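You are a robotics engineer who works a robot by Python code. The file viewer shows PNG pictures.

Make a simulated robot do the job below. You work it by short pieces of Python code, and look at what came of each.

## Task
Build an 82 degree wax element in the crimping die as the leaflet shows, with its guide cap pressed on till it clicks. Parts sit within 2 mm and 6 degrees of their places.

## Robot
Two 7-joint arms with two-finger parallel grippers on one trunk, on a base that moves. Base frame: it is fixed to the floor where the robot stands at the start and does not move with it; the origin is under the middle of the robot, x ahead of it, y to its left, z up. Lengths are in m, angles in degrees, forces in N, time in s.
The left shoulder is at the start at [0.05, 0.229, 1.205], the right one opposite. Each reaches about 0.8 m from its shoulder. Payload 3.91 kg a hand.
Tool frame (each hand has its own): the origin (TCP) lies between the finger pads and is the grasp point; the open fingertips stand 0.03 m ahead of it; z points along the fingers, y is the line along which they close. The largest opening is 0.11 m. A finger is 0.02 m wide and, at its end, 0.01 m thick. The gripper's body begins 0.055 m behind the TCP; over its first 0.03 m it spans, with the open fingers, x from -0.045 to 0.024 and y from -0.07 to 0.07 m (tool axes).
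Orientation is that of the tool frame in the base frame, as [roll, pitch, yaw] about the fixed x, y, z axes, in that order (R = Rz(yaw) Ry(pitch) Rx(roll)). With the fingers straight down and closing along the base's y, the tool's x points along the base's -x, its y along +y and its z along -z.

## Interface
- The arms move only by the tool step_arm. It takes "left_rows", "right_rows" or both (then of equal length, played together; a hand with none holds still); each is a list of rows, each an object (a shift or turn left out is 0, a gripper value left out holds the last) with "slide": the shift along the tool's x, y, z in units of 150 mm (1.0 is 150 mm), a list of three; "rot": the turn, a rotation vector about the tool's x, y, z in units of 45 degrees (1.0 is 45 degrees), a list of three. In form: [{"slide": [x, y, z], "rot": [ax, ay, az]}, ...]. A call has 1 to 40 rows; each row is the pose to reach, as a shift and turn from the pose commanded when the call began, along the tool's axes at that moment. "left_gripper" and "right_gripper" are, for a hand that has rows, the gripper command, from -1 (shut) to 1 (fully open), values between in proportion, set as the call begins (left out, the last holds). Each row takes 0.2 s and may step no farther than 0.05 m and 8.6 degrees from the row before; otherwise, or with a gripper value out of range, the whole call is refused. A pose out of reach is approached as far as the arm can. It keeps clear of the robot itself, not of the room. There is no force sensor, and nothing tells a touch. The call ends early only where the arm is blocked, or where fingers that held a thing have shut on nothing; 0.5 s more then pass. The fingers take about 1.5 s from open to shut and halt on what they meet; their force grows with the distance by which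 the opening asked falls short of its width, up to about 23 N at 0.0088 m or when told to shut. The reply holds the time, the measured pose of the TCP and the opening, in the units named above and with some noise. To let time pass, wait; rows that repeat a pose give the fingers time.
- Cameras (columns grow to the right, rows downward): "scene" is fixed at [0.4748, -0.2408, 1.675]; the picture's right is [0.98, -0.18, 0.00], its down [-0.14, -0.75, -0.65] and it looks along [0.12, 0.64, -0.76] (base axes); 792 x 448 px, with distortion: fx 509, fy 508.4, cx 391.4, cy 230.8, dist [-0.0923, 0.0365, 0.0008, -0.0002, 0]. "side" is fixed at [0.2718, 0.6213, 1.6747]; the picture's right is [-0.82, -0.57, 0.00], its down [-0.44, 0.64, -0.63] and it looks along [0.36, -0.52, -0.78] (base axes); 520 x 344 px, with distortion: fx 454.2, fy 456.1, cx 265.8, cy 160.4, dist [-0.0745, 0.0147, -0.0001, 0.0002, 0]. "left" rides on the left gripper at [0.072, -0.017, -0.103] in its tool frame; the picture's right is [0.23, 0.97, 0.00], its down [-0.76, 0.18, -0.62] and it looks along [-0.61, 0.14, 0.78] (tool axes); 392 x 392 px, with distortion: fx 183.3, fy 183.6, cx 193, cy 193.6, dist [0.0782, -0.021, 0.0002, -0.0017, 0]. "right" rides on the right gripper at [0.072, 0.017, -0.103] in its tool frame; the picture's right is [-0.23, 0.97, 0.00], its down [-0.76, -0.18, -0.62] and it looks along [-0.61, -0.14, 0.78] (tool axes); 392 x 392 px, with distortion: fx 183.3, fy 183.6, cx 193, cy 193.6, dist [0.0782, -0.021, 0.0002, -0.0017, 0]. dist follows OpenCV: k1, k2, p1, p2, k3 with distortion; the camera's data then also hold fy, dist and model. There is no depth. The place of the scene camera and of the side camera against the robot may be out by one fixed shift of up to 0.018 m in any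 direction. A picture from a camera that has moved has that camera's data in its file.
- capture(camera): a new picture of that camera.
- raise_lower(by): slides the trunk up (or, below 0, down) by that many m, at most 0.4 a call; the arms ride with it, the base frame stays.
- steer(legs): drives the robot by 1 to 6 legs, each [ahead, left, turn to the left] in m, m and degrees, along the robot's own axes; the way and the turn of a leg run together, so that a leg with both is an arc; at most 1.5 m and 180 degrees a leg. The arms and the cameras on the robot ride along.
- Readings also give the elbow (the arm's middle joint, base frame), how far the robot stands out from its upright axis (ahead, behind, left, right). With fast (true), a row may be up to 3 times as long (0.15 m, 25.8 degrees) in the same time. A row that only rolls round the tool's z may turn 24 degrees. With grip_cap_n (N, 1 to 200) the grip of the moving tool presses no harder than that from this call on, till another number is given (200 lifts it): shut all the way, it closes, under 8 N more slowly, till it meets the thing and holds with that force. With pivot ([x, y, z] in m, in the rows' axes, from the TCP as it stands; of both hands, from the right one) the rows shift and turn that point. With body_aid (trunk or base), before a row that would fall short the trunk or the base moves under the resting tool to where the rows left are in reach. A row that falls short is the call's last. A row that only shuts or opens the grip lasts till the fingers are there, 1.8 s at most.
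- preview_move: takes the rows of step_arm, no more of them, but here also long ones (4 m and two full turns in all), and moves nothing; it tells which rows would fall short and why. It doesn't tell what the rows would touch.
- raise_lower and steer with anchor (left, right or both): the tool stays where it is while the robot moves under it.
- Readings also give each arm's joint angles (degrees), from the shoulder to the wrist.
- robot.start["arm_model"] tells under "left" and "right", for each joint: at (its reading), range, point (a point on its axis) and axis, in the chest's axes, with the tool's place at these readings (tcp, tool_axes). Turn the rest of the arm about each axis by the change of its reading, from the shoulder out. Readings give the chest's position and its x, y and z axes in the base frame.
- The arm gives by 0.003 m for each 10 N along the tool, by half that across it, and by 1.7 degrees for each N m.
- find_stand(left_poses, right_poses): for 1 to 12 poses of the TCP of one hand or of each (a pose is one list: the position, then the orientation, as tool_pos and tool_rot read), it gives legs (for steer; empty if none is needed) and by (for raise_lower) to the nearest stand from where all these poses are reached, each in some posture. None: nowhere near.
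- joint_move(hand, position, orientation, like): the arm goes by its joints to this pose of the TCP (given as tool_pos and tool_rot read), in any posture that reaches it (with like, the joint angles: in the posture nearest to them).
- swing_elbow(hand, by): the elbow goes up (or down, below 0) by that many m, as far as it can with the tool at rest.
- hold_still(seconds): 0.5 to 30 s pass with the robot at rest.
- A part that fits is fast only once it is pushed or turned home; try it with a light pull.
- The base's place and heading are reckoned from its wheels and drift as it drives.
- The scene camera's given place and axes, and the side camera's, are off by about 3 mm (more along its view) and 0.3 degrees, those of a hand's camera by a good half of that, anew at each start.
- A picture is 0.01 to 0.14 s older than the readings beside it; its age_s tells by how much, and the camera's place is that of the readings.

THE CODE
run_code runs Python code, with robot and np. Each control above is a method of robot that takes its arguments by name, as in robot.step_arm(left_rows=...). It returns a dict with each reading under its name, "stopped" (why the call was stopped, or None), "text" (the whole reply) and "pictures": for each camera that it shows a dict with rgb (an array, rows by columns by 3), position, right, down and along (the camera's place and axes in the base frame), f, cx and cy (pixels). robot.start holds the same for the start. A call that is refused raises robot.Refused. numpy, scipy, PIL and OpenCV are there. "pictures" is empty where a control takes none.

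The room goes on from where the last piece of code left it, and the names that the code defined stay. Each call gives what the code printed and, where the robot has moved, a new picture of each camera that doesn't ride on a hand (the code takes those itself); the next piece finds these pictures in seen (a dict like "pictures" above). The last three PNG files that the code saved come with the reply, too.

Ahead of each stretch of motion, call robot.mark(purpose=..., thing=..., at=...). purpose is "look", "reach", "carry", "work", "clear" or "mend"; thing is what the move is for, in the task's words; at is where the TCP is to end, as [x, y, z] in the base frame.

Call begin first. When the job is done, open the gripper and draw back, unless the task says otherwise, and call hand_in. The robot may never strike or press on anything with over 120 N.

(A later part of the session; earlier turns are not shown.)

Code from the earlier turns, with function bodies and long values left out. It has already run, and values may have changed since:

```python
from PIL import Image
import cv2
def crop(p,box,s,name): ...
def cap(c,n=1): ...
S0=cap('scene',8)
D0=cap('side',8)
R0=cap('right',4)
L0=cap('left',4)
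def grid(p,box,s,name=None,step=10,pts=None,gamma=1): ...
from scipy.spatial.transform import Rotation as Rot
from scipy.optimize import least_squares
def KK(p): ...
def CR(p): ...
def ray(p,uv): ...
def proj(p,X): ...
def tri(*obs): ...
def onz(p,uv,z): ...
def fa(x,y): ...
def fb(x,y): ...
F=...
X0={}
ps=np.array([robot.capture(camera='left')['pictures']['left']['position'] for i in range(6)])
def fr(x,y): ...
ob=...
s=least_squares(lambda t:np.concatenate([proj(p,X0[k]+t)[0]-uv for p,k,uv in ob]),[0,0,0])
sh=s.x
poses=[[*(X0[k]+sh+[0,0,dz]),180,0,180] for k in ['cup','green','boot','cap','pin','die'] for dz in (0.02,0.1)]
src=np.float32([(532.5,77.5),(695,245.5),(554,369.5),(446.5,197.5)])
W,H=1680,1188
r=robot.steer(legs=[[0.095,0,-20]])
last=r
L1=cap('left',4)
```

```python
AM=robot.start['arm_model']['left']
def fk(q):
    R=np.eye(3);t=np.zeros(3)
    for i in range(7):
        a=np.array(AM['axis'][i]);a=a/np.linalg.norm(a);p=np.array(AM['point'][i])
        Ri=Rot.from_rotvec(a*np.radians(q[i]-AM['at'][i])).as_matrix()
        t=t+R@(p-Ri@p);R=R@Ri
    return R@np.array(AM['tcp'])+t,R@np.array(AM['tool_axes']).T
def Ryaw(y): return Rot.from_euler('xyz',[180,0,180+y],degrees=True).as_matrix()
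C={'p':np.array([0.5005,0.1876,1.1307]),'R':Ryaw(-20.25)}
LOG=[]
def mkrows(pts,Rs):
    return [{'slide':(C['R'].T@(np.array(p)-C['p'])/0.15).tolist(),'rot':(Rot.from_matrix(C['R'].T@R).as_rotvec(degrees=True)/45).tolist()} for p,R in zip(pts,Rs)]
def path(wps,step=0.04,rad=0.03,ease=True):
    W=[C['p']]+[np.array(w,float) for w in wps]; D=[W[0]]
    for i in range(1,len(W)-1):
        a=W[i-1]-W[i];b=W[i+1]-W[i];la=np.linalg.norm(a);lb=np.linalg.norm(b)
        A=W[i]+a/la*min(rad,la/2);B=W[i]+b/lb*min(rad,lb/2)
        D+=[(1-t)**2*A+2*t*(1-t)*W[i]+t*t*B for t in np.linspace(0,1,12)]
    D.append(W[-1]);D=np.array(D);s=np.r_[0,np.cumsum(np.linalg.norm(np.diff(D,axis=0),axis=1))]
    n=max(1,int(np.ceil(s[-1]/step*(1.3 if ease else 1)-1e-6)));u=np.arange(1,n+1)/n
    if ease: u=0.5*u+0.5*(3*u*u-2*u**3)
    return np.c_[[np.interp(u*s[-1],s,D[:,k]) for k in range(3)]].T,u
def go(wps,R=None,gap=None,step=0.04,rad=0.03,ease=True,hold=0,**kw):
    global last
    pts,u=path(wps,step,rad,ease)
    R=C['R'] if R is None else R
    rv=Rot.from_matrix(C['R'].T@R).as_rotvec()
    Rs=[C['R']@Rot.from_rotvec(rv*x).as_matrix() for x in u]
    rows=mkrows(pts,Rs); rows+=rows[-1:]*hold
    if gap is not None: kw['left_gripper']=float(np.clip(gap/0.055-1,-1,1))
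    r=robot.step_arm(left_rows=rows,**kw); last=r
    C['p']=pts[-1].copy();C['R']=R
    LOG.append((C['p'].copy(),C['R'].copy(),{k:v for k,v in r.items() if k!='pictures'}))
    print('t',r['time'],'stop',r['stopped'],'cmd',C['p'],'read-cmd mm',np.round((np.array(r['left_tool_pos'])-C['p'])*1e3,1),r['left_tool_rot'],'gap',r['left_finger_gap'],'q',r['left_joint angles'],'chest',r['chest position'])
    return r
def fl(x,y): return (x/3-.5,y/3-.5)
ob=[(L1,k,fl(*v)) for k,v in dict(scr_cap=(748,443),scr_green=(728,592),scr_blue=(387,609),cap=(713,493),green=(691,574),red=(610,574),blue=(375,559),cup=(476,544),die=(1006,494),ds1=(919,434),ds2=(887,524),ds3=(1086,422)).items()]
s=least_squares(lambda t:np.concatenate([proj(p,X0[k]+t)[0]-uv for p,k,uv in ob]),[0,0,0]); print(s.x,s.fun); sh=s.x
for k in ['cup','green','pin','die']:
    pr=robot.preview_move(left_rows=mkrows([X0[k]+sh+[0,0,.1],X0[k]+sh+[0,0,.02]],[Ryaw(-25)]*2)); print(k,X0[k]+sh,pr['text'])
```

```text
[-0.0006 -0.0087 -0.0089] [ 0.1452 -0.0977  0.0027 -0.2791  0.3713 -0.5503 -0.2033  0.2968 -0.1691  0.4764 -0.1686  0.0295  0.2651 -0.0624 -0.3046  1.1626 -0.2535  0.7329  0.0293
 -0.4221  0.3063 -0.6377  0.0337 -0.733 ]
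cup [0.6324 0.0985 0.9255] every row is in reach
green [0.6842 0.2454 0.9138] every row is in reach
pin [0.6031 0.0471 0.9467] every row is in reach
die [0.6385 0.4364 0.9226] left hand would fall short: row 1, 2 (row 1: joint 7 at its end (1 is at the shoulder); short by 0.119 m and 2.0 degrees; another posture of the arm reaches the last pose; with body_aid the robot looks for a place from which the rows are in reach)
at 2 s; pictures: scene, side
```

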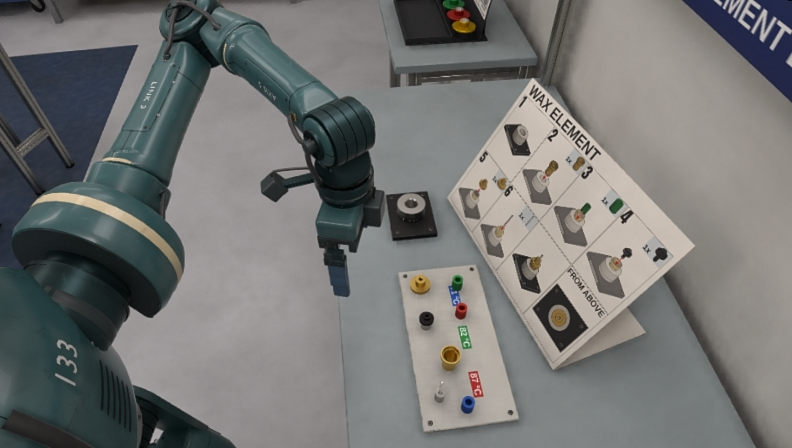

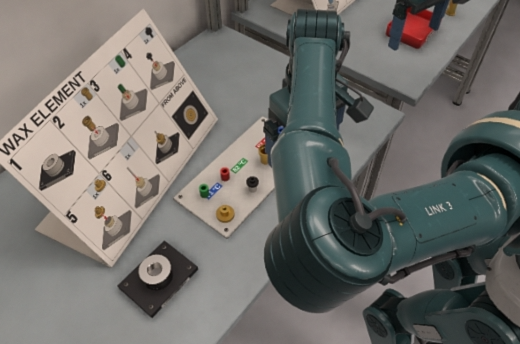

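```python
for yaw in (0,5,10,15,20,30):
  out=[]
  for k in ['cup','green','pin']:
    a=X0[k]+sh;d=X0['die']+sh
    pr=robot.preview_move(left_rows=mkrows([a+[0,0,.08],a+[0,0,.02],a+[0,0,.1],d+[0,0,.12],d+[0,0,.03]],[Ryaw(yaw)]*5)); out.append(pr['text'][:90])
  print(yaw,out)
```

```text
0 ['every row is in reach', 'every row is in reach', 'every row is in reach']
5 ['every row is in reach', 'every row is in reach', 'every row is in reach']
10 ['every row is in reach', 'every row is in reach', 'every row is in reach']
15 ['every row is in reach', 'every row is in reach', 'every row is in reach']
20 ['every row is in reach', 'every row is in reach', 'every row is in reach']
30 ['every row is in reach', 'every row is in reach', 'every row is in reach']
at 2 s; pictures: scene, side
```

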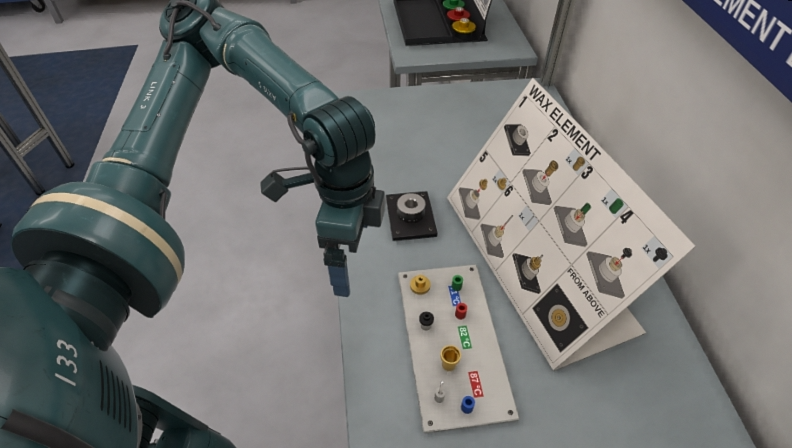

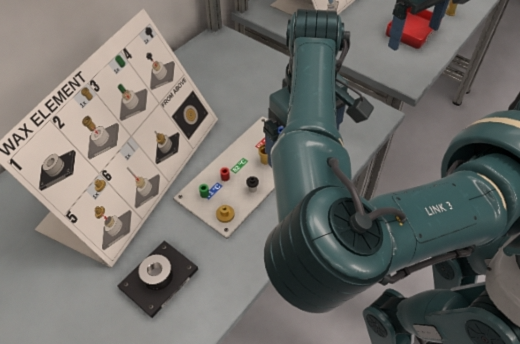

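```python
RY=Ryaw(20)
V={'L1':dict(L1,cmd=C['p'].copy(),cR=C['R'].copy(),rd={k:v for k,v in last.items() if k!='pictures'})}
def look(name,n=6):
    p=cap('left',n);p['cmd']=C['p'].copy();p['cR']=C['R'].copy();p['rd']={k:v for k,v in last.items() if k!='pictures'};V[name]=p;return p
robot.mark(purpose='reach',thing='brass cup',at=[0.6324,0.0985,0.944])
go([[0.625,0.103,1.03],[0.6324,0.0985,0.985]],R=RY,gap=0.056,step=0.036)
p=look('cup_h')
grid(p,(0,0,392,260),4,'a.png',step=20)
```

```text
t 4.0 stop None cmd [0.6324 0.0985 0.985 ] read-cmd mm [ 1.8 -1.1 -1.7] [179.9, 0.0, -160.2] gap 0.0557 q [-53.0, 139.1, 29.6, 99.3, -63.5, 55.7, -104.7] chest [0.0914, -0.0168, 1.2051]
at 4 s; pictures: scene, side, a.png
```

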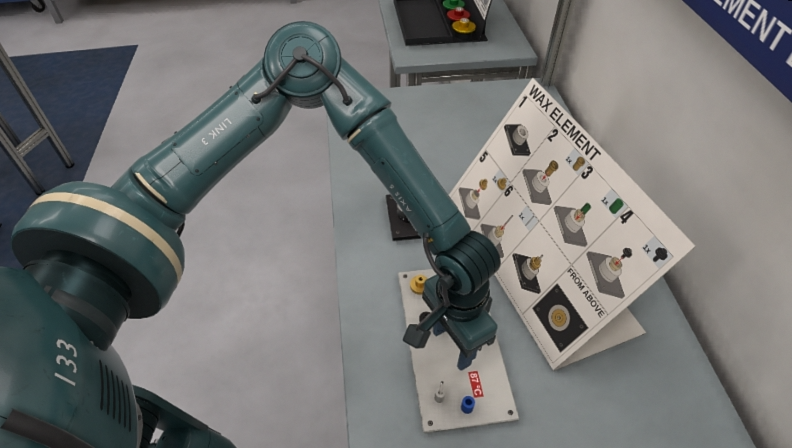

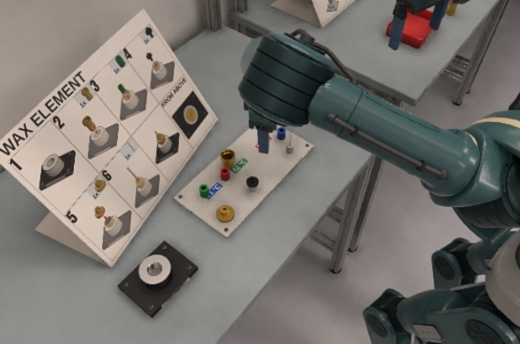

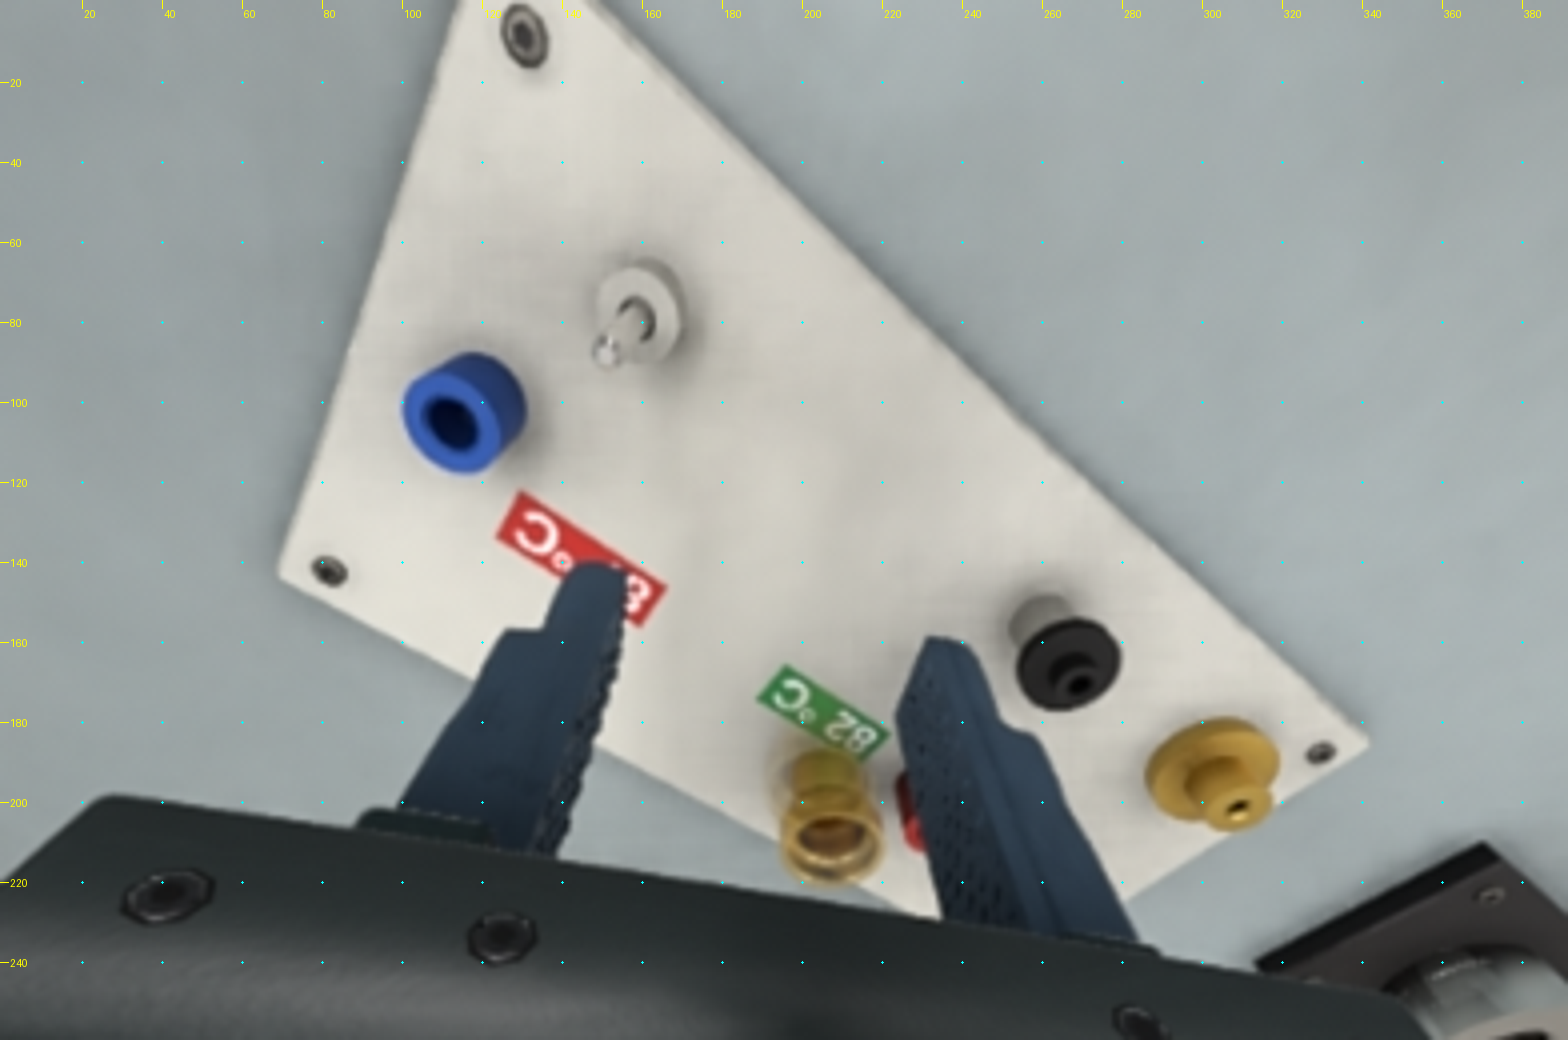

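```python
print(last['text'])
ims=[cap('left',1) for i in range(3)]
print([ (q['age_s'],q['position']) for q in ims])
Image.fromarray(np.hstack([np.array(grid(q,(170,150,260,240),5)) for q in ims])).save('a.png')
D1=cap('side',4);S1=cap('scene',4)
a=[np.array(grid(q,(170,110,320,240),4)) for q in ([D0,D1]+([last['pictures']['side']] if 'side' in last['pictures'] else []))]
Image.fromarray(np.hstack(a)).save('b.png')
print(last['pictures'].keys())
if 'left' in last['pictures']: grid(last['pictures']['left'],(0,0,392,260),3,'c.png',step=20)
```

```text
time: 4.0
left_tool_pos: [0.6342, 0.0974, 0.9833]
left_tool_rot: [179.9, 0.0, -160.2]
left_finger_gap: 0.0557
left_joint angles: [-53.0, 139.1, 29.6, 99.3, -63.5, 55.7, -104.7]
left_elbow: [0.4744, 0.2965, 1.3378]
right_tool_pos: [0.4715, -0.1905, 1.1391]
right_tool_rot: [180.0, 0.0, 159.7]
right_finger_gap: 0.1102
right_joint angles: [95.7, 19.0, -74.6, 97.4, -82.1, 106.3, -99.6]
right_elbow: [0.3101, -0.432, 1.2385]
left joints allow a turn about the tool's z of: [70.0, -280.0]
trunk travel left (down, up): [-0.425, 0.078]
robot x, y, heading: [0.0915, -0.0123, -20.4]
stands out: [0.523, 0.295, 0.499, 0.373]
chest position: [0.0914, -0.0168, 1.2051]
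chest axes: [[0.9381, -0.3465, 0.0001], [0.3465, 0.9381, 0.0001], [-0.0001, 0.0, 1.0]]
[(0.047, array([0.571 , 0.0568, 1.0863])), (0.047, array([0.571 , 0.0568, 1.0863])), (0.047, array([0.571 , 0.0568, 1.0863]))]
dict_keys([])
at 4 s; pictures: a.png, b.png
```

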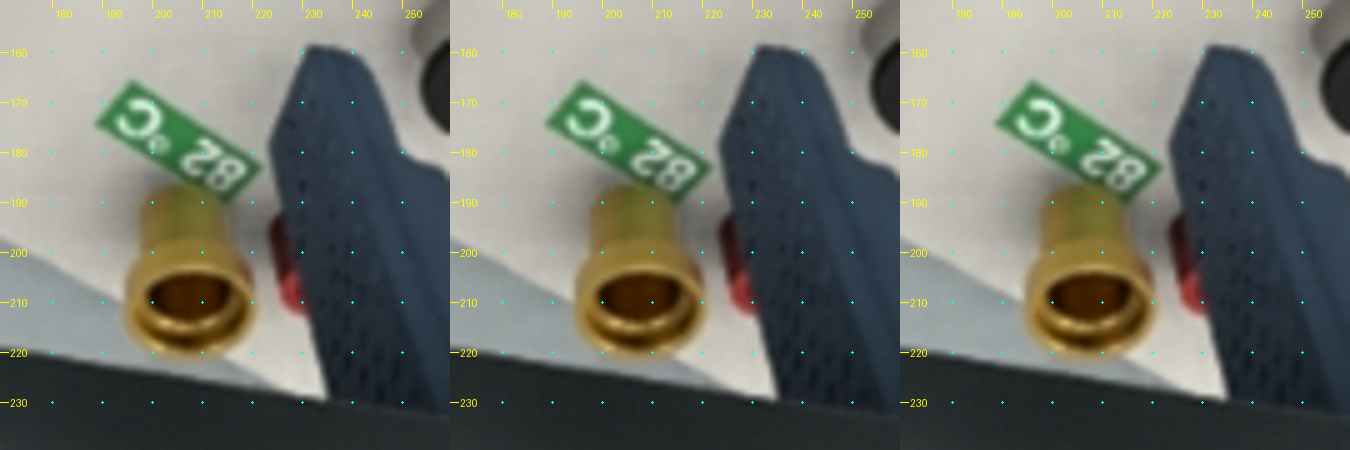

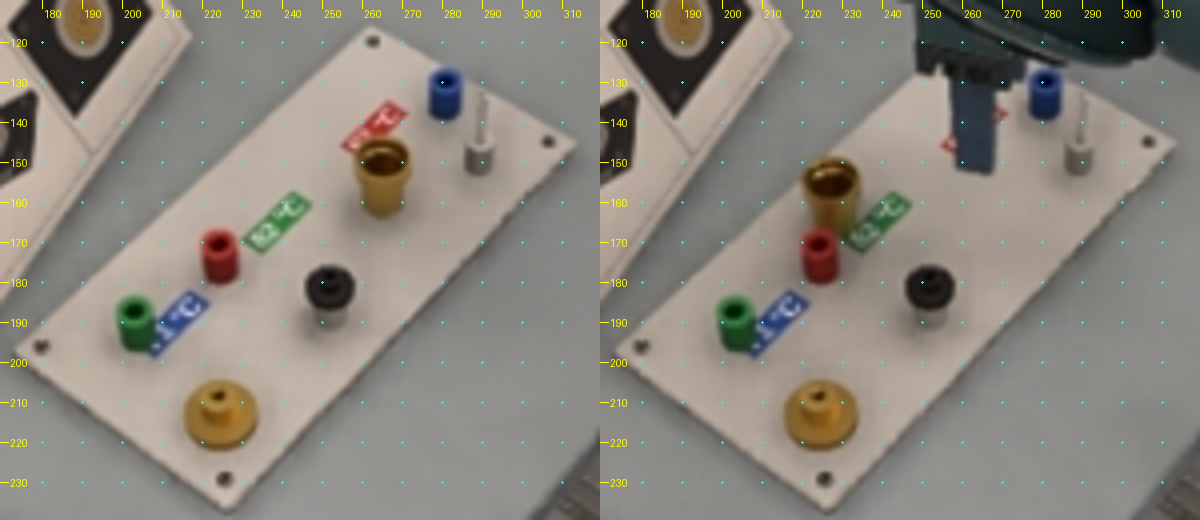

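```python
print(np.abs(ims[0]['rgb'].astype(int)-ims[1]['rgb']).mean())
p=look('cup_h',2)
def rdpose(r): return np.array(r['left_tool_pos']),Rot.from_euler('xyz',r['left_tool_rot'],degrees=True).as_matrix()
for q,r in [(L0,robot.start),(L1,V['L1']['rd']),(p,p['rd'])]:
    t,R=rdpose(r); print(R.T@(q['position']-t), (R.T@CR(q)).T.ravel())
    f,Rf=fk(r['left_joint angles']); A=np.array(r['chest axes']).T; print('  fk',np.array(r['chest position'])+A@f-t, Rot.from_matrix(A@Rf).as_euler('xyz',degrees=True))
def fing(q,r):
    t,R=rdpose(r);g=r['left_finger_gap']/2
    return proj(q,np.array([t+R@np.array([x,y*g,z]) for x in(-.01,0,.01) for y in (-1,1) for z in (.03,.02,.01,0,-.01,-.02)]))
grid(L1,(50,115,320,235),6,'a.png',pts=fing(L1,V['L1']['rd']),gamma=.6)
grid(p,(110,125,290,235),8,'b.png',pts=fing(p,p['rd']),gamma=.6)
print(onz(p,(207.3,210.8),0.9255))
```

```text
1.5352392232403165
[ 0.0717 -0.0164 -0.1019] [ 0.2261  0.9741 -0.0001 -0.7619  0.1768 -0.6231 -0.607   0.141   0.7821]
  fk [ 0.0005 -0.0008  0.0009] [179.9593  -0.0093 179.9665]
[ 0.0712 -0.0168 -0.1022] [ 0.2258  0.9742  0.0019 -0.7614  0.1777 -0.6235 -0.6077  0.1393  0.7818]
  fk [ 0.0011 -0.001  -0.0004] [179.8709   0.0238 159.7132]
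[ 0.0732 -0.0166 -0.103 ] [ 0.2269  0.9739 -0.0011 -0.7609  0.1766 -0.6244 -0.6079  0.1425  0.7811]
  fk [-0.001  -0.0004  0.0002] [ 179.7788   -0.0168 -160.13  ]
[0.6917 0.1562 0.9255]
at 4 s; pictures: a.png, b.png
```

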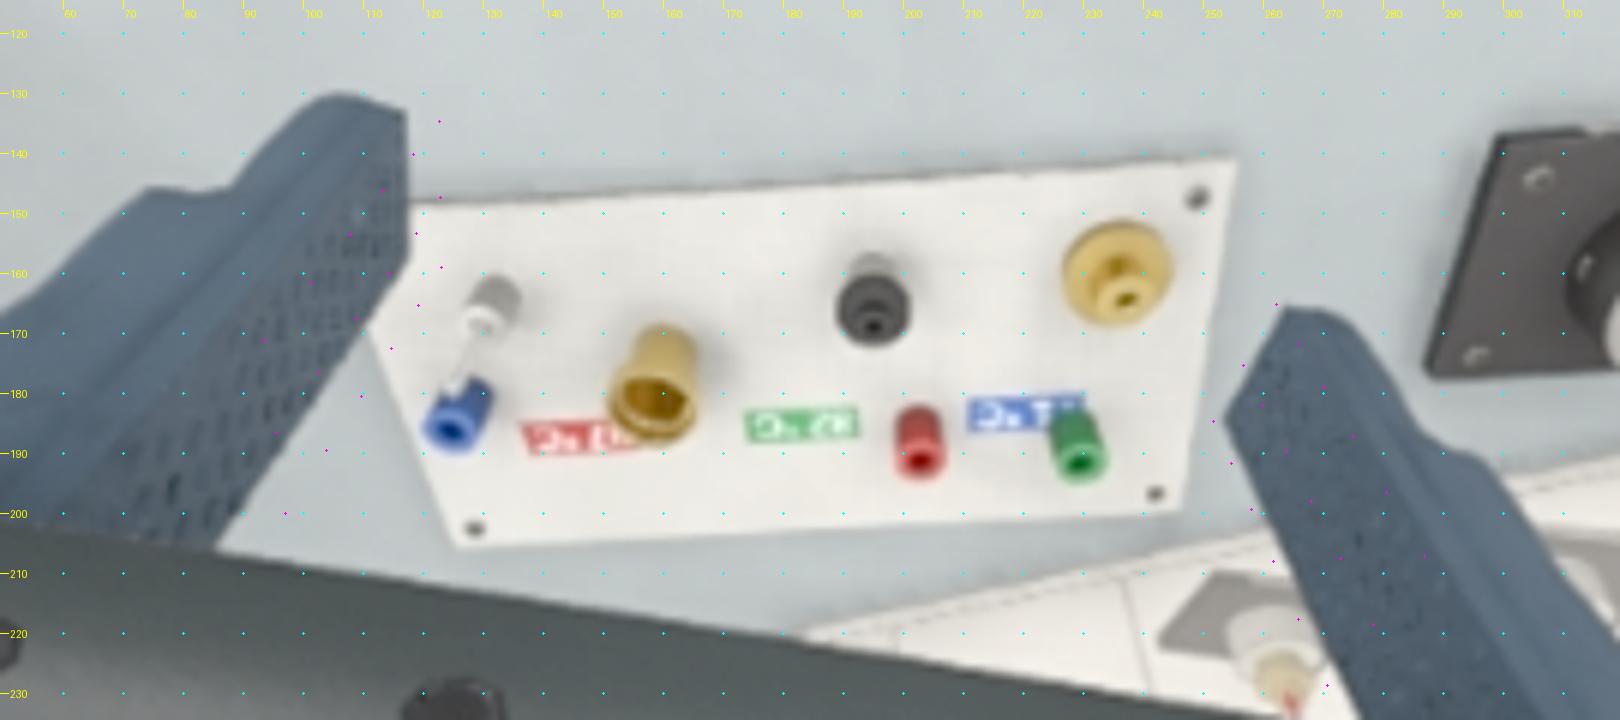

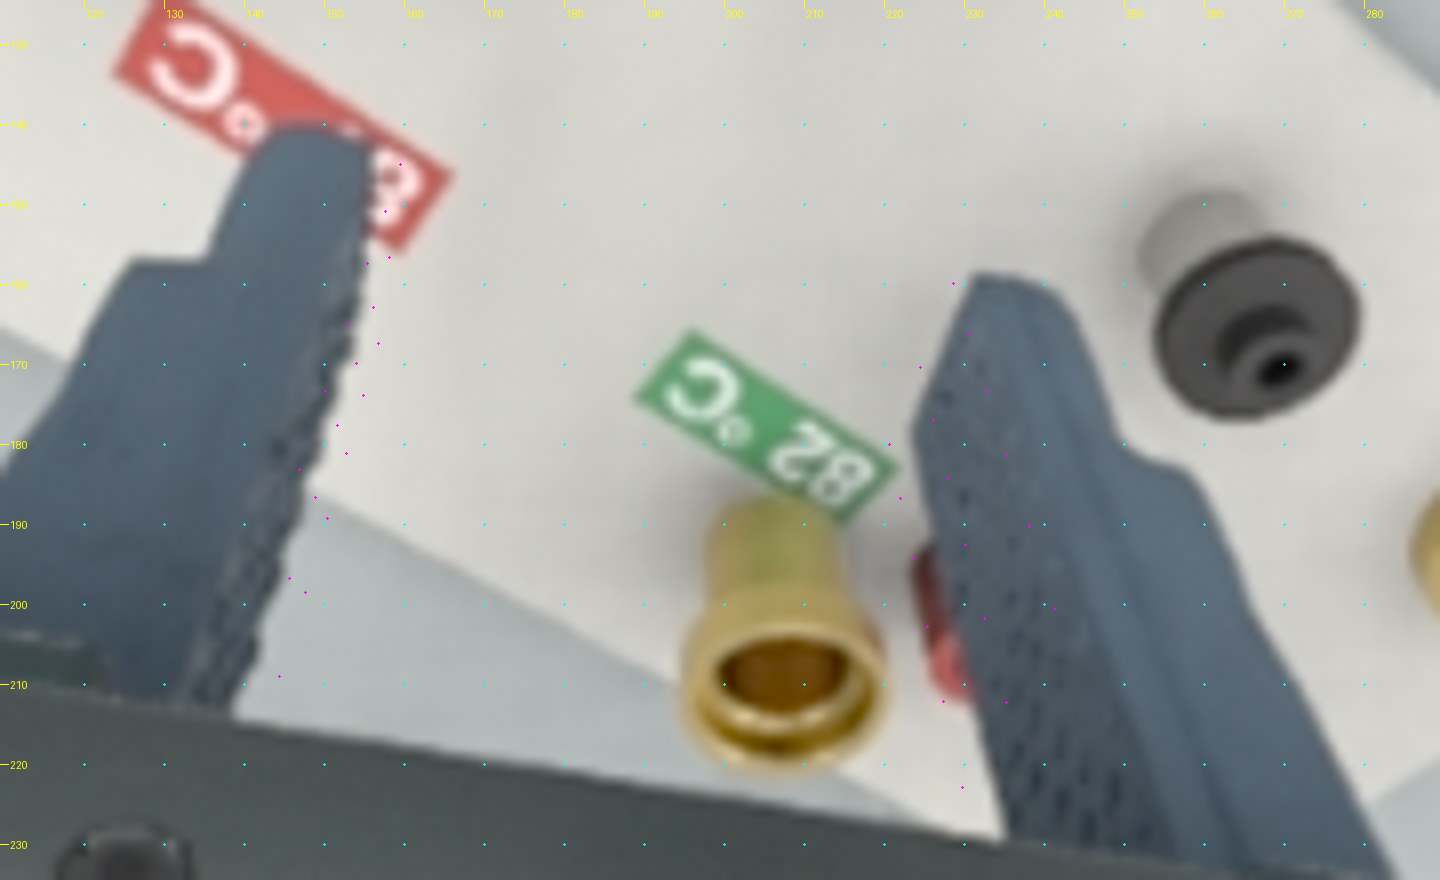

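```python
pts,u=path([[0.6915,0.156,0.969]],0.017)
print(len(pts),robot.preview_move(left_rows=mkrows([[0.6915,0.156,0.969],[0.6915,0.156,0.94]],[Ryaw(-18)]*2))['text'])
robot.mark(purpose='reach',thing='brass cup',at=[0.6915,0.156,0.945])
go([[0.6915,0.156,0.969]],R=Ryaw(-18),gap=0.046,step=0.019)
p=cap('left',1)
p=look('cup_h2',4)
grid(p,(0,0,392,260),4,'a.png',step=20)
```

```text
7 every row is in reach
t 6.2 stop None cmd [0.6915 0.156  0.969 ] read-cmd mm [0.7 0.  0.9] [-179.8, -0.2, 162.1] gap 0.0453 q [-61.3, 132.8, 34.9, 84.5, -64.4, 61.2, -156.6] chest [0.0915, -0.0168, 1.2051]
at 6 s; pictures: scene, side, a.png
```

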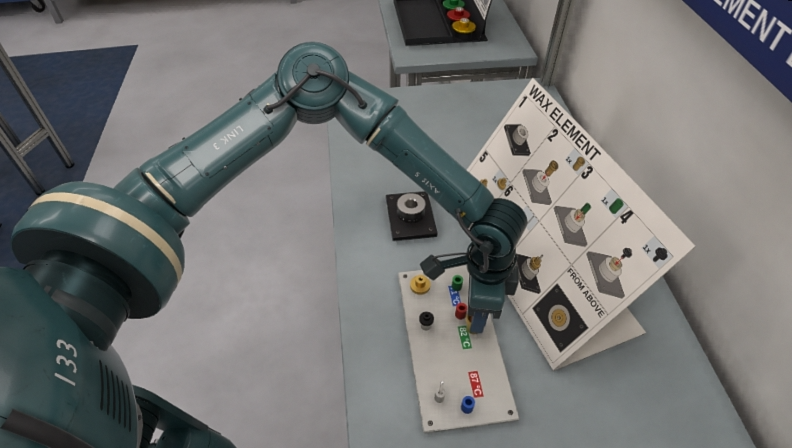

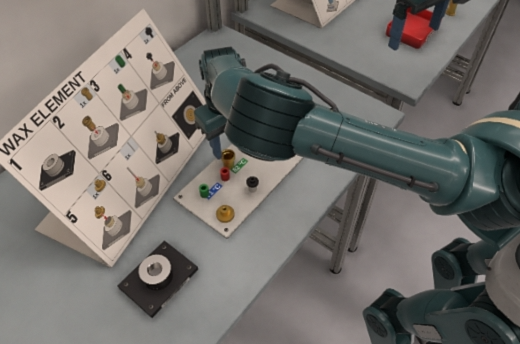

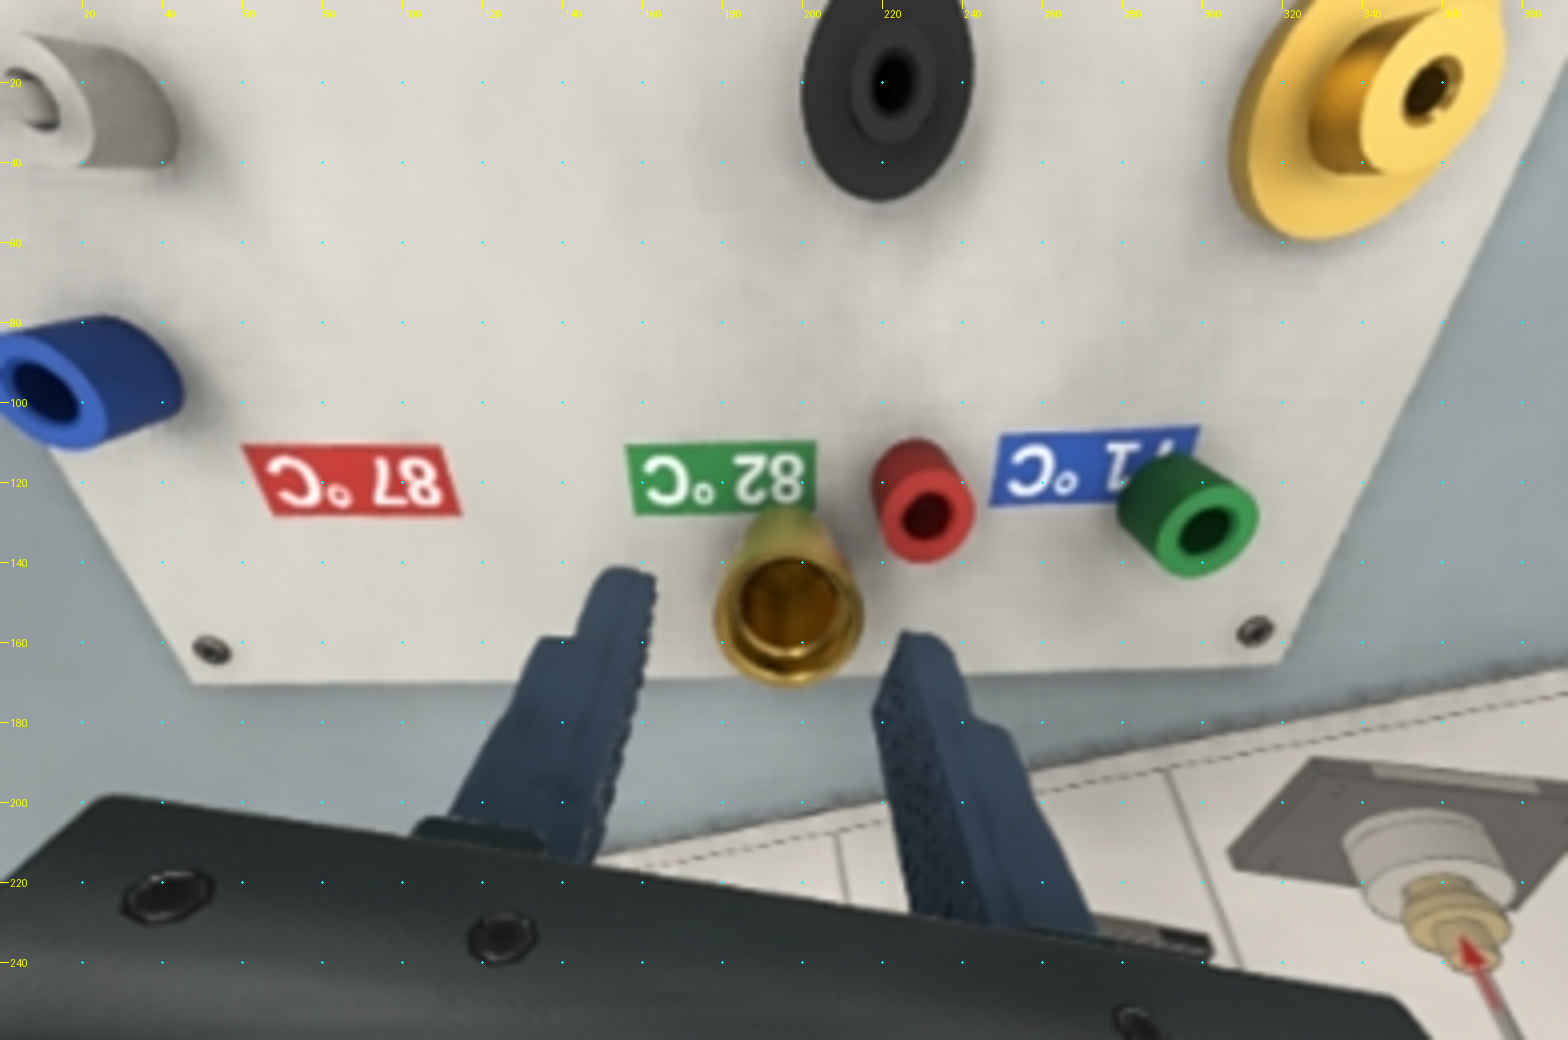

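```python
TC=np.array([0.072,-0.017,-0.103])
RC=Rot.from_matrix(np.array(AM['tool_axes'])@CR(L0)).as_matrix()
def f4(x,y): return (x/4-.5,y/4-.5)
V['S0']=S0;V['D0']=D0
OB=[]
for k,(a,b) in F.items(): OB+=[('S0',k,a),('D0',k,b)]
OB+=[('L1',k,uv) for _,k,uv in ob]+[('L1','boot',(50+873/6-.5,115+326/6-.5))]
OB+=[('cup_h',k,f4(*v)) for k,v in dict(scr_pin=(524,36),scr_blue=(329,571),scr_cap=(1321,752),blue=(450,423),pinhold=(637,319),pin=(608,351),boot=(1079,684),cap=(1239,809),cup2=(832,846),ds1=(1490,896),
  g1=(786,664),g2=(757,698),g3=(891,733),r1=(520,490),r2=(496,537),r3=(668,587),r4=(640,627)).items()]
OB+=[('cup_h2',k,f4(*v)) for k,v in dict(scr_blue=(211,650),scr_green=(1255,631),blue=(46,395),red=(927,515),green=(1206,530),boot=(892,82),cap=(1434,90),cup2=(790,621),
  g1=(625,445),g2=(635,515),g3=(817,441),r1=(241,444),r2=(274,516),r3=(441,445),r4=(463,516)).items()]
OB+=[('D0','cup2',(170+(831-600)/4-.5,110+177/4-.5))]
PAR={'he':np.zeros(6),'S':np.r_[sh,0,0,0],'D':np.r_[sh,0,0,0]}
for v in ['L1','cup_h','cup_h2']: PAR['v_'+v]=np.zeros(6)
for k in X0: PAR[k]=X0[k]+sh
for v,k,uv in OB:
    if k not in PAR: PAR[k]=onz(V[v],uv,0.9255 if k=='cup2' else 0.89)
def toolof(p):
    R=CR(p)@RC.T; return p['position']-R@TC,R
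def cam(v,Q=None):
    Q=PAR if Q is None else Q
    p=V[v] if isinstance(v,str) else v; q={k:p[k] for k in('f','fy','cx','cy','dist','rgb')}
    if p['f']<200:
        t,R=toolof(p); d=Q.get('v_'+v,np.zeros(6)) if isinstance(v,str) else np.zeros(6)
        R=Rot.from_rotvec(d[3:]).as_matrix()@R;t=t+d[:3]
        pos=t+R@(TC+Q['he'][:3]);M=R@Rot.from_rotvec(Q['he'][3:]).as_matrix()@RC; q['t']=t;q['R']=R
    else:
        d=Q['S' if p['f']>500 else 'D'];pos=p['position']+d[:3];M=Rot.from_rotvec(d[3:]).as_matrix()@CR(p)
    q.update(position=pos,right=M[:,0],down=M[:,1],along=M[:,2]);return q
def toolcam(Q=None):
    Q=PAR if Q is None else Q
    q={k:L0[k] for k in('f','fy','cx','cy','dist')};M=Rot.from_rotvec(Q['he'][3:]).as_matrix()@RC
    q.update(position=TC+Q['he'][:3],right=M[:,0],down=M[:,1],along=M[:,2]);return q
def priors(Q):
    o=[Q['he']/np.r_[[.002]*3,[.003]*3]]
    for k in 'SD': o.append(Q[k]/np.r_[[.012]*3,[.008]*3])
    o+=[Q[k]/np.r_[[.0004]*3,[.0008]*3] for k in Q if k.startswith('v_')]
    return np.concatenate(o)
def solve(fun,keys,**kw):
    x0=np.concatenate([PAR[k] for k in keys]);ix=np.cumsum([0]+[len(PAR[k]) for k in keys])
    def un(x):
        Q=dict(PAR);Q.update({k:x[ix[i]:ix[i+1]] for i,k in enumerate(keys)});return Q
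    s=least_squares(lambda x:fun(un(x)),x0,x_scale=1e-3,**kw);PAR.update(un(s.x))
    sd=np.sqrt(np.diag(np.linalg.pinv(s.jac.T@s.jac)));return s,{k:sd[ix[i]:ix[i+1]] for i,k in enumerate(keys)}
def res_pts(Q):
    cs={v:cam(v,Q) for v in set(o[0] for o in OB)}
    return np.concatenate([(proj(cs[v],Q[k])[0]-uv)/.25 for v,k,uv in OB])
s,sd=solve(lambda Q:np.r_[res_pts(Q),priors(Q)],list(PAR),loss='soft_l1',f_scale=2)
for k in PAR: print(k,PAR[k],np.round(sd[k]*1e3,2))
e=res_pts(PAR).reshape(-1,2)*.25;print(np.sqrt((e**2).mean()),[(o[:2],x.round(2)) for o,x in zip(OB,e) if abs(x).max()>.45])
for v in ['L1','cup_h','cup_h2']: t,R=toolof(V[v]);print(v,t-V[v]['cmd'],Rot.from_matrix(R@V[v]['cR'].T).as_rotvec(degrees=True))
```

```text
he [-0.0027  0.0005 -0.0005 -0.0033 -0.0004 -0.0046] [1.04 0.9  1.98 2.59 1.83 2.76]
S [ 0.0028 -0.0085 -0.0107  0.0021  0.0001  0.0049] [3.49 2.63 4.13 3.83 4.19 2.97]
D [ 0.0075 -0.0039 -0.0104 -0.0044  0.0018 -0.0007] [3.94 3.56 4.57 4.32 4.64 3.23]
v_L1 [0.     0.0004 0.0001 0.0003 0.0001 0.0004] [0.37 0.42 0.37 0.77 0.77 0.76]
v_cup_h [-0.      0.0002  0.0002 -0.0002 -0.0001 -0.0002] [0.38 0.41 0.32 0.77 0.79 0.69]
v_cup_h2 [-0.     -0.0006 -0.0004  0.0001 -0.0002  0.    ] [0.36 0.47 0.36 0.77 0.8  0.7 ]
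scr_cap [0.5991 0.288  0.8922] [1.02 0.99 2.22]
scr_green [0.7251 0.2808 0.8921] [1.01 0.96 2.28]
scr_pin [0.5837 0.0119 0.8909] [1.06 0.95 2.28]
scr_blue [0.7094 0.0047 0.8919] [1.01 0.9  2.26]
cap [0.6219 0.2623 0.9136] [0.96 0.94 2.17]
green [0.6868 0.2477 0.9149] [0.95 0.9  2.22]
red [0.6781 0.1891 0.9154] [0.93 0.83 2.23]
blue [0.6454 0.0246 0.9146] [0.98 0.87 2.17]
boot [0.6139 0.1788 0.9255] [0.93 0.85 2.14]
cup [0.6356 0.1009 0.9258] [0.99 0.88 2.27]
pin [0.6067 0.0489 0.948 ] [1.01 0.87 2.24]
pinhold [0.6078 0.0489 0.9067] [1.02 0.89 2.33]
die [0.6402 0.4384 0.9244] [1.26 1.22 2.41]
ds1 [0.6048 0.3918 0.8972] [1.15 1.12 2.29]
ds2 [0.6708 0.3878 0.8971] [1.19 1.12 2.41]
ds3 [0.6098 0.4873 0.8979] [1.34 1.37 2.51]
ds4 [0.6758 0.4836 0.8978] [1.39 1.38 2.59]
cup2 [0.6935 0.1589 0.9276] [0.93 0.82 2.21]
g1 [0.6653 0.124  0.892 ] [0.92 0.84 2.26]
g2 [0.6807 0.1231 0.8919] [0.95 0.84 2.3 ]
g3 [0.6681 0.1676 0.8911] [0.93 0.87 2.32]
r1 [0.6604 0.0393 0.8918] [0.96 0.88 2.24]
r2 [0.676  0.0383 0.8915] [0.97 0.88 2.25]
r3 [0.6629 0.0828 0.8917] [0.93 0.85 2.24]
r4 [0.6787 0.0818 0.8911] [0.94 0.85 2.25]
0.18696103450188192 [(('D0', 'cup'), array([0.14, 0.5 ])), (('S0', 'pinhold'), array([0.65, 0.11])), (('L1', 'cup'), array([-0.05,  0.86])), (('L1', 'die'), array([-0.08,  0.61])), (('D0', 'cup2'), array([-0.17,  0.54]))]
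L1 [ 0.0008 -0.0004 -0.0007] [-0.0172 -0.0503 -0.0605]
cup_h [ 0.0006 -0.001  -0.0015] [ 0.1994 -0.009  -0.2421]
cup_h2 [ 0.0009 -0.0001 -0.0007] [-0.0918  0.2796  0.0673]
at 6 s; pictures: none, as the robot has not moved
```

```python
# finger tip inner corners: (gap, side, near/far, uv)
FO=[(0.11,-1,1,(50+407/6-.5,115+110/6-.5)),(0.11,-1,-1,(50+410/6-.5,115+256/6-.5)),(0.11,1,1,(50+1284/6-.5,115+306/6-.5)),(0.11,1,-1,(50+1223/6-.5,115+416/6-.5)),
(0.0557,-1,1,(110+373/8-.5,125+140/8-.5)),(0.0557,1,1,(110+974/8-.5,125+271/8-.5)),(0.0557,1,-1,(110+909/8-.5,125+429/8-.5)),
(0.0453,-1,1,f4(656,575)),(0.0453,1,1,f4(901,630)),(0.0453,1,-1,f4(872,710))]
PAR['fg']=np.array([0,0,0.03,0.01,0.0025])
def res_f(Q):
    c=toolcam(Q);x,y,z,w,e=Q['fg']
    return np.concatenate([(proj(c,[x+n*w,y+s*(g/2+e),z])[0]-uv)/.25 for g,s,n,uv in FO])
s,sd=solve(res_f,['fg']);print(PAR['fg'],sd,s.fun*.25)
def circ(c,r,n=48,z=None):
    a=np.arange(n)*2*np.pi/n;return np.c_[c[0]+r*np.cos(a),c[1]+r*np.sin(a),np.full(n,c[2] if z is None else z)]
c=cam('cup_h2');k=PAR['cup2']
pts=np.vstack([circ(k,.016),circ(k,.0135),circ(k,.0095,z=k[2]-.007),circ(k,.011,z=.8917),circ(k,.016,z=k[2]-.01)])
a=grid(c,(160,115,235,190),10,pts=proj(c,pts),gamma=.8);b=grid(c,(160,115,235,190),10,gamma=.8)
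Image.fromarray(np.hstack([a,b])).save('a.png')
c=cam('cup_h');a=grid(c,(180,178,230,228),12,pts=proj(c,pts),gamma=.8)
c=cam('S0');b=grid(c,(435,342,465,372),20,pts=proj(c,pts+np.r_[(PAR['cup']-k)[:2],0]),gamma=.8)
Image.fromarray(np.hstack([a,b])).save('b.png')
```

```text
[ 0.0002 -0.0002  0.0262  0.0095  0.0013] {'fg': array([0.0003, 0.0001, 0.0005, 0.0001, 0.0002])} [-0.1161 -0.1122  0.0708 -0.5508 -0.029  -0.1165 -0.2508  0.3459  0.2248 -0.173   0.0282  0.1539  0.0493  0.0983 -0.0322  0.2089  0.2162  0.1636 -0.1852
  0.0473]
at 6 s; pictures: a.png, b.png
```

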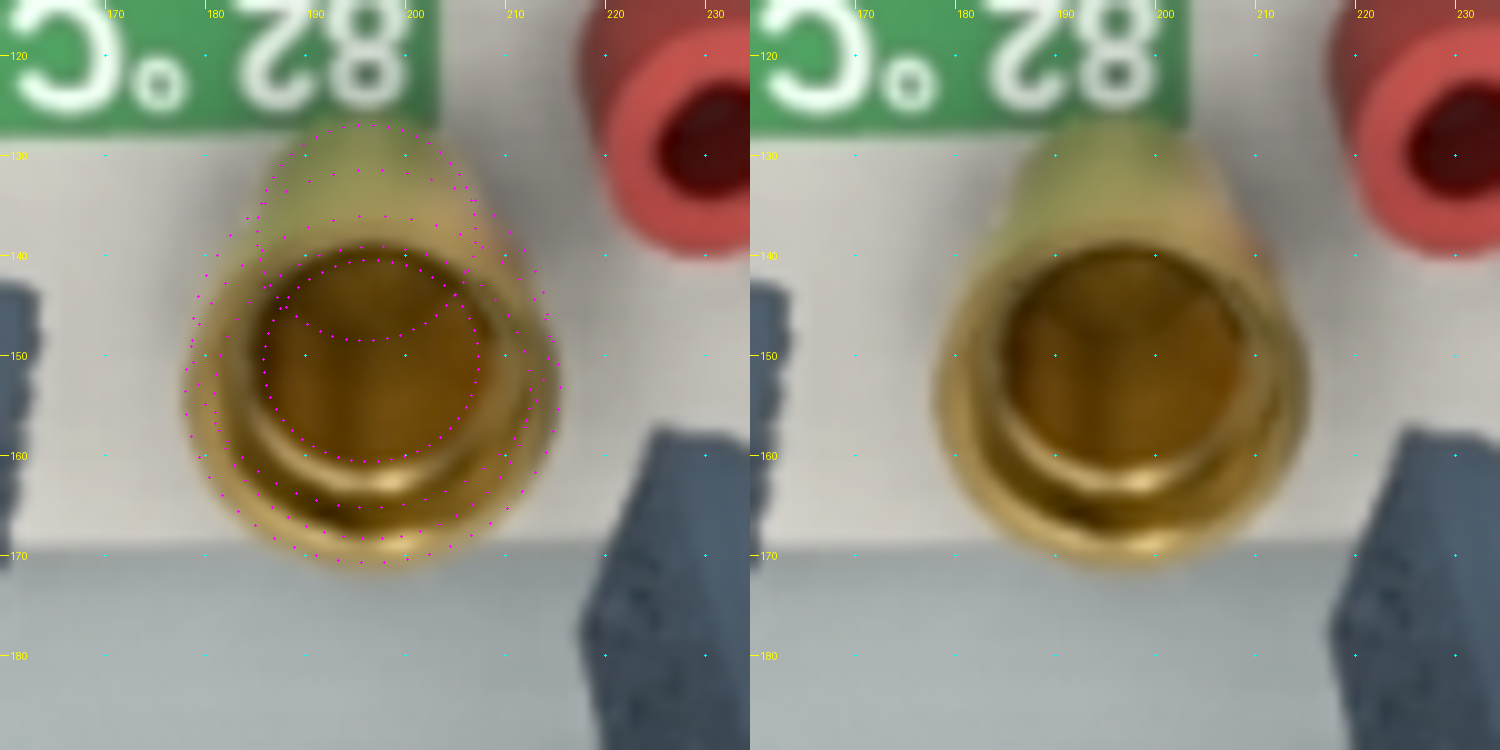

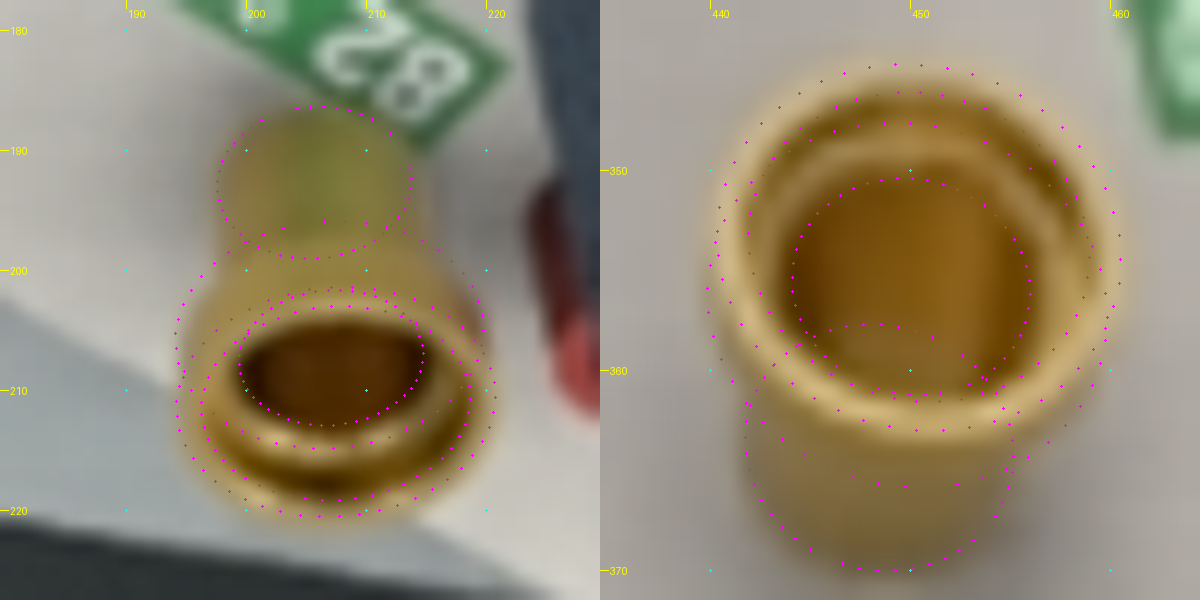

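```python
def grip(gap,**kw): return go([C['p']+1e-9],gap=gap,**kw)
def look(name,n=4):
    cap('left',1)
    p=cap('left',n);p['cmd']=C['p'].copy();p['cR']=C['R'].copy();p['rd']={k:v for k,v in last.items() if k!='pictures'};V[name]=p
    t,R=toolof(p);print(name,'tcp',t,'act-cmd mm',np.round((t-p['cmd'])*1e3,1),'rot',Rot.from_matrix(R@p['cR'].T).as_rotvec(degrees=True).round(2));return p
robot.mark(purpose='reach',thing='brass cup',at=[0.6935,0.1589,0.944])
go([np.array([0.6935,0.1590,0.944])-[0.0009,-0.0002,-0.0008]],step=0.017)
p=look('cup_g0')
grip(0,grip_cap_n=20)
q=look('cup_g1')
Image.fromarray(np.hstack([grid(x,(140,120,250,210),7,gamma=.8) for x in (p,q)])).save('a.png')
```

```text
t 7.2 stop None cmd [0.6926 0.1592 0.9448] read-cmd mm [ 1.7  0.4 -0.9] [-179.9, -0.2, 162.2] gap 0.0453 q [-64.4, 133.0, 34.4, 83.4, -64.9, 58.3, -157.0] chest [0.0915, -0.0168, 1.2051]
cup_g0 tcp [0.6939 0.1602 0.9441] act-cmd mm [ 1.3  1.  -0.7] rot [-0.01  0.21  0.09]
t 8.1 stop None cmd [0.6926 0.1592 0.9448] read-cmd mm [ 1.6  0.4 -1. ] [-179.9, -0.2, 162.2] gap 0.0307 q [-64.4, 133.0, 34.4, 83.4, -64.9, 58.3, -157.0] chest [0.0915, -0.0168, 1.2051]
cup_g1 tcp [0.6939 0.1602 0.9441] act-cmd mm [ 1.3  1.  -0.7] rot [-0.02  0.21  0.09]
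at 8 s; pictures: scene, side, a.png
```

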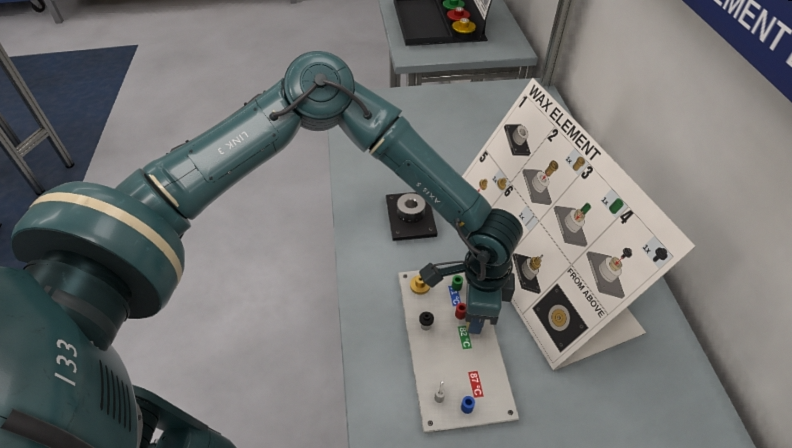

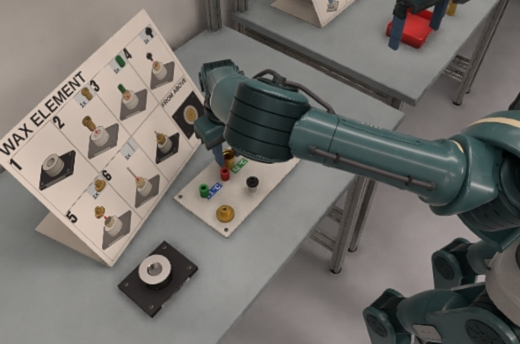

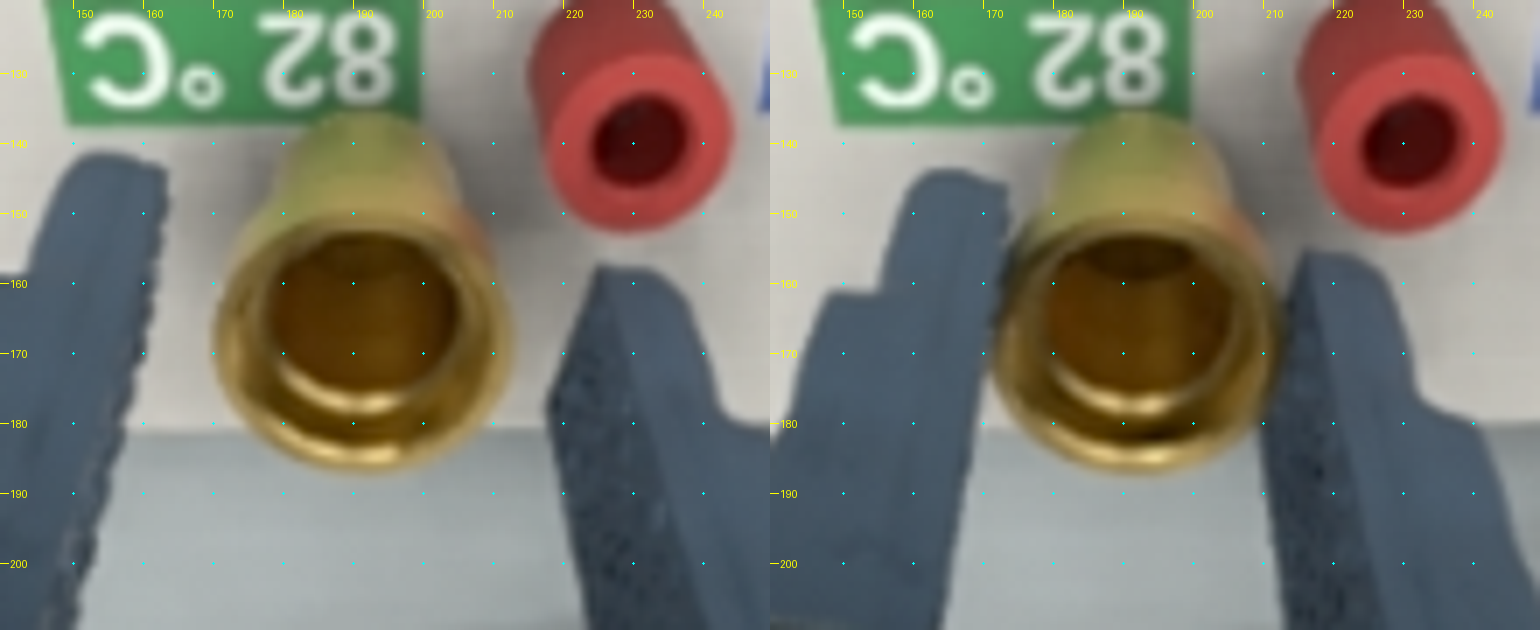

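```python
robot.mark(purpose='carry',thing='brass cup',at=[0.6402,0.4384,0.957])
d=PAR['die'][:2]-[0.001,0.0003]
go([[*C['p'][:2],1.015],[*d,1.02],[*d,0.989]],R=RY,step=0.04,rad=0.035)
p=look('die_h')
grid(p,(0,0,392,260),4,'a.png',step=20)
grid(p,(140,90,250,200),9,'b.png',gamma=.8)
```

```text
t 10.9 stop None cmd [0.6392 0.4381 0.989 ] read-cmd mm [ 2.1 -0.   1.2] [179.8, -0.1, -160.2] gap 0.0306 q [-16.7, 88.4, 13.5, 79.3, -90.9, 86.6, -151.0] chest [0.0915, -0.0152, 1.2059]
die_h tcp [0.6401 0.4379 0.9871] act-cmd mm [ 0.9 -0.3 -1.9] rot [-0.06  0.03 -0.22]
at 11 s; pictures: scene, side, a.png, b.png
```

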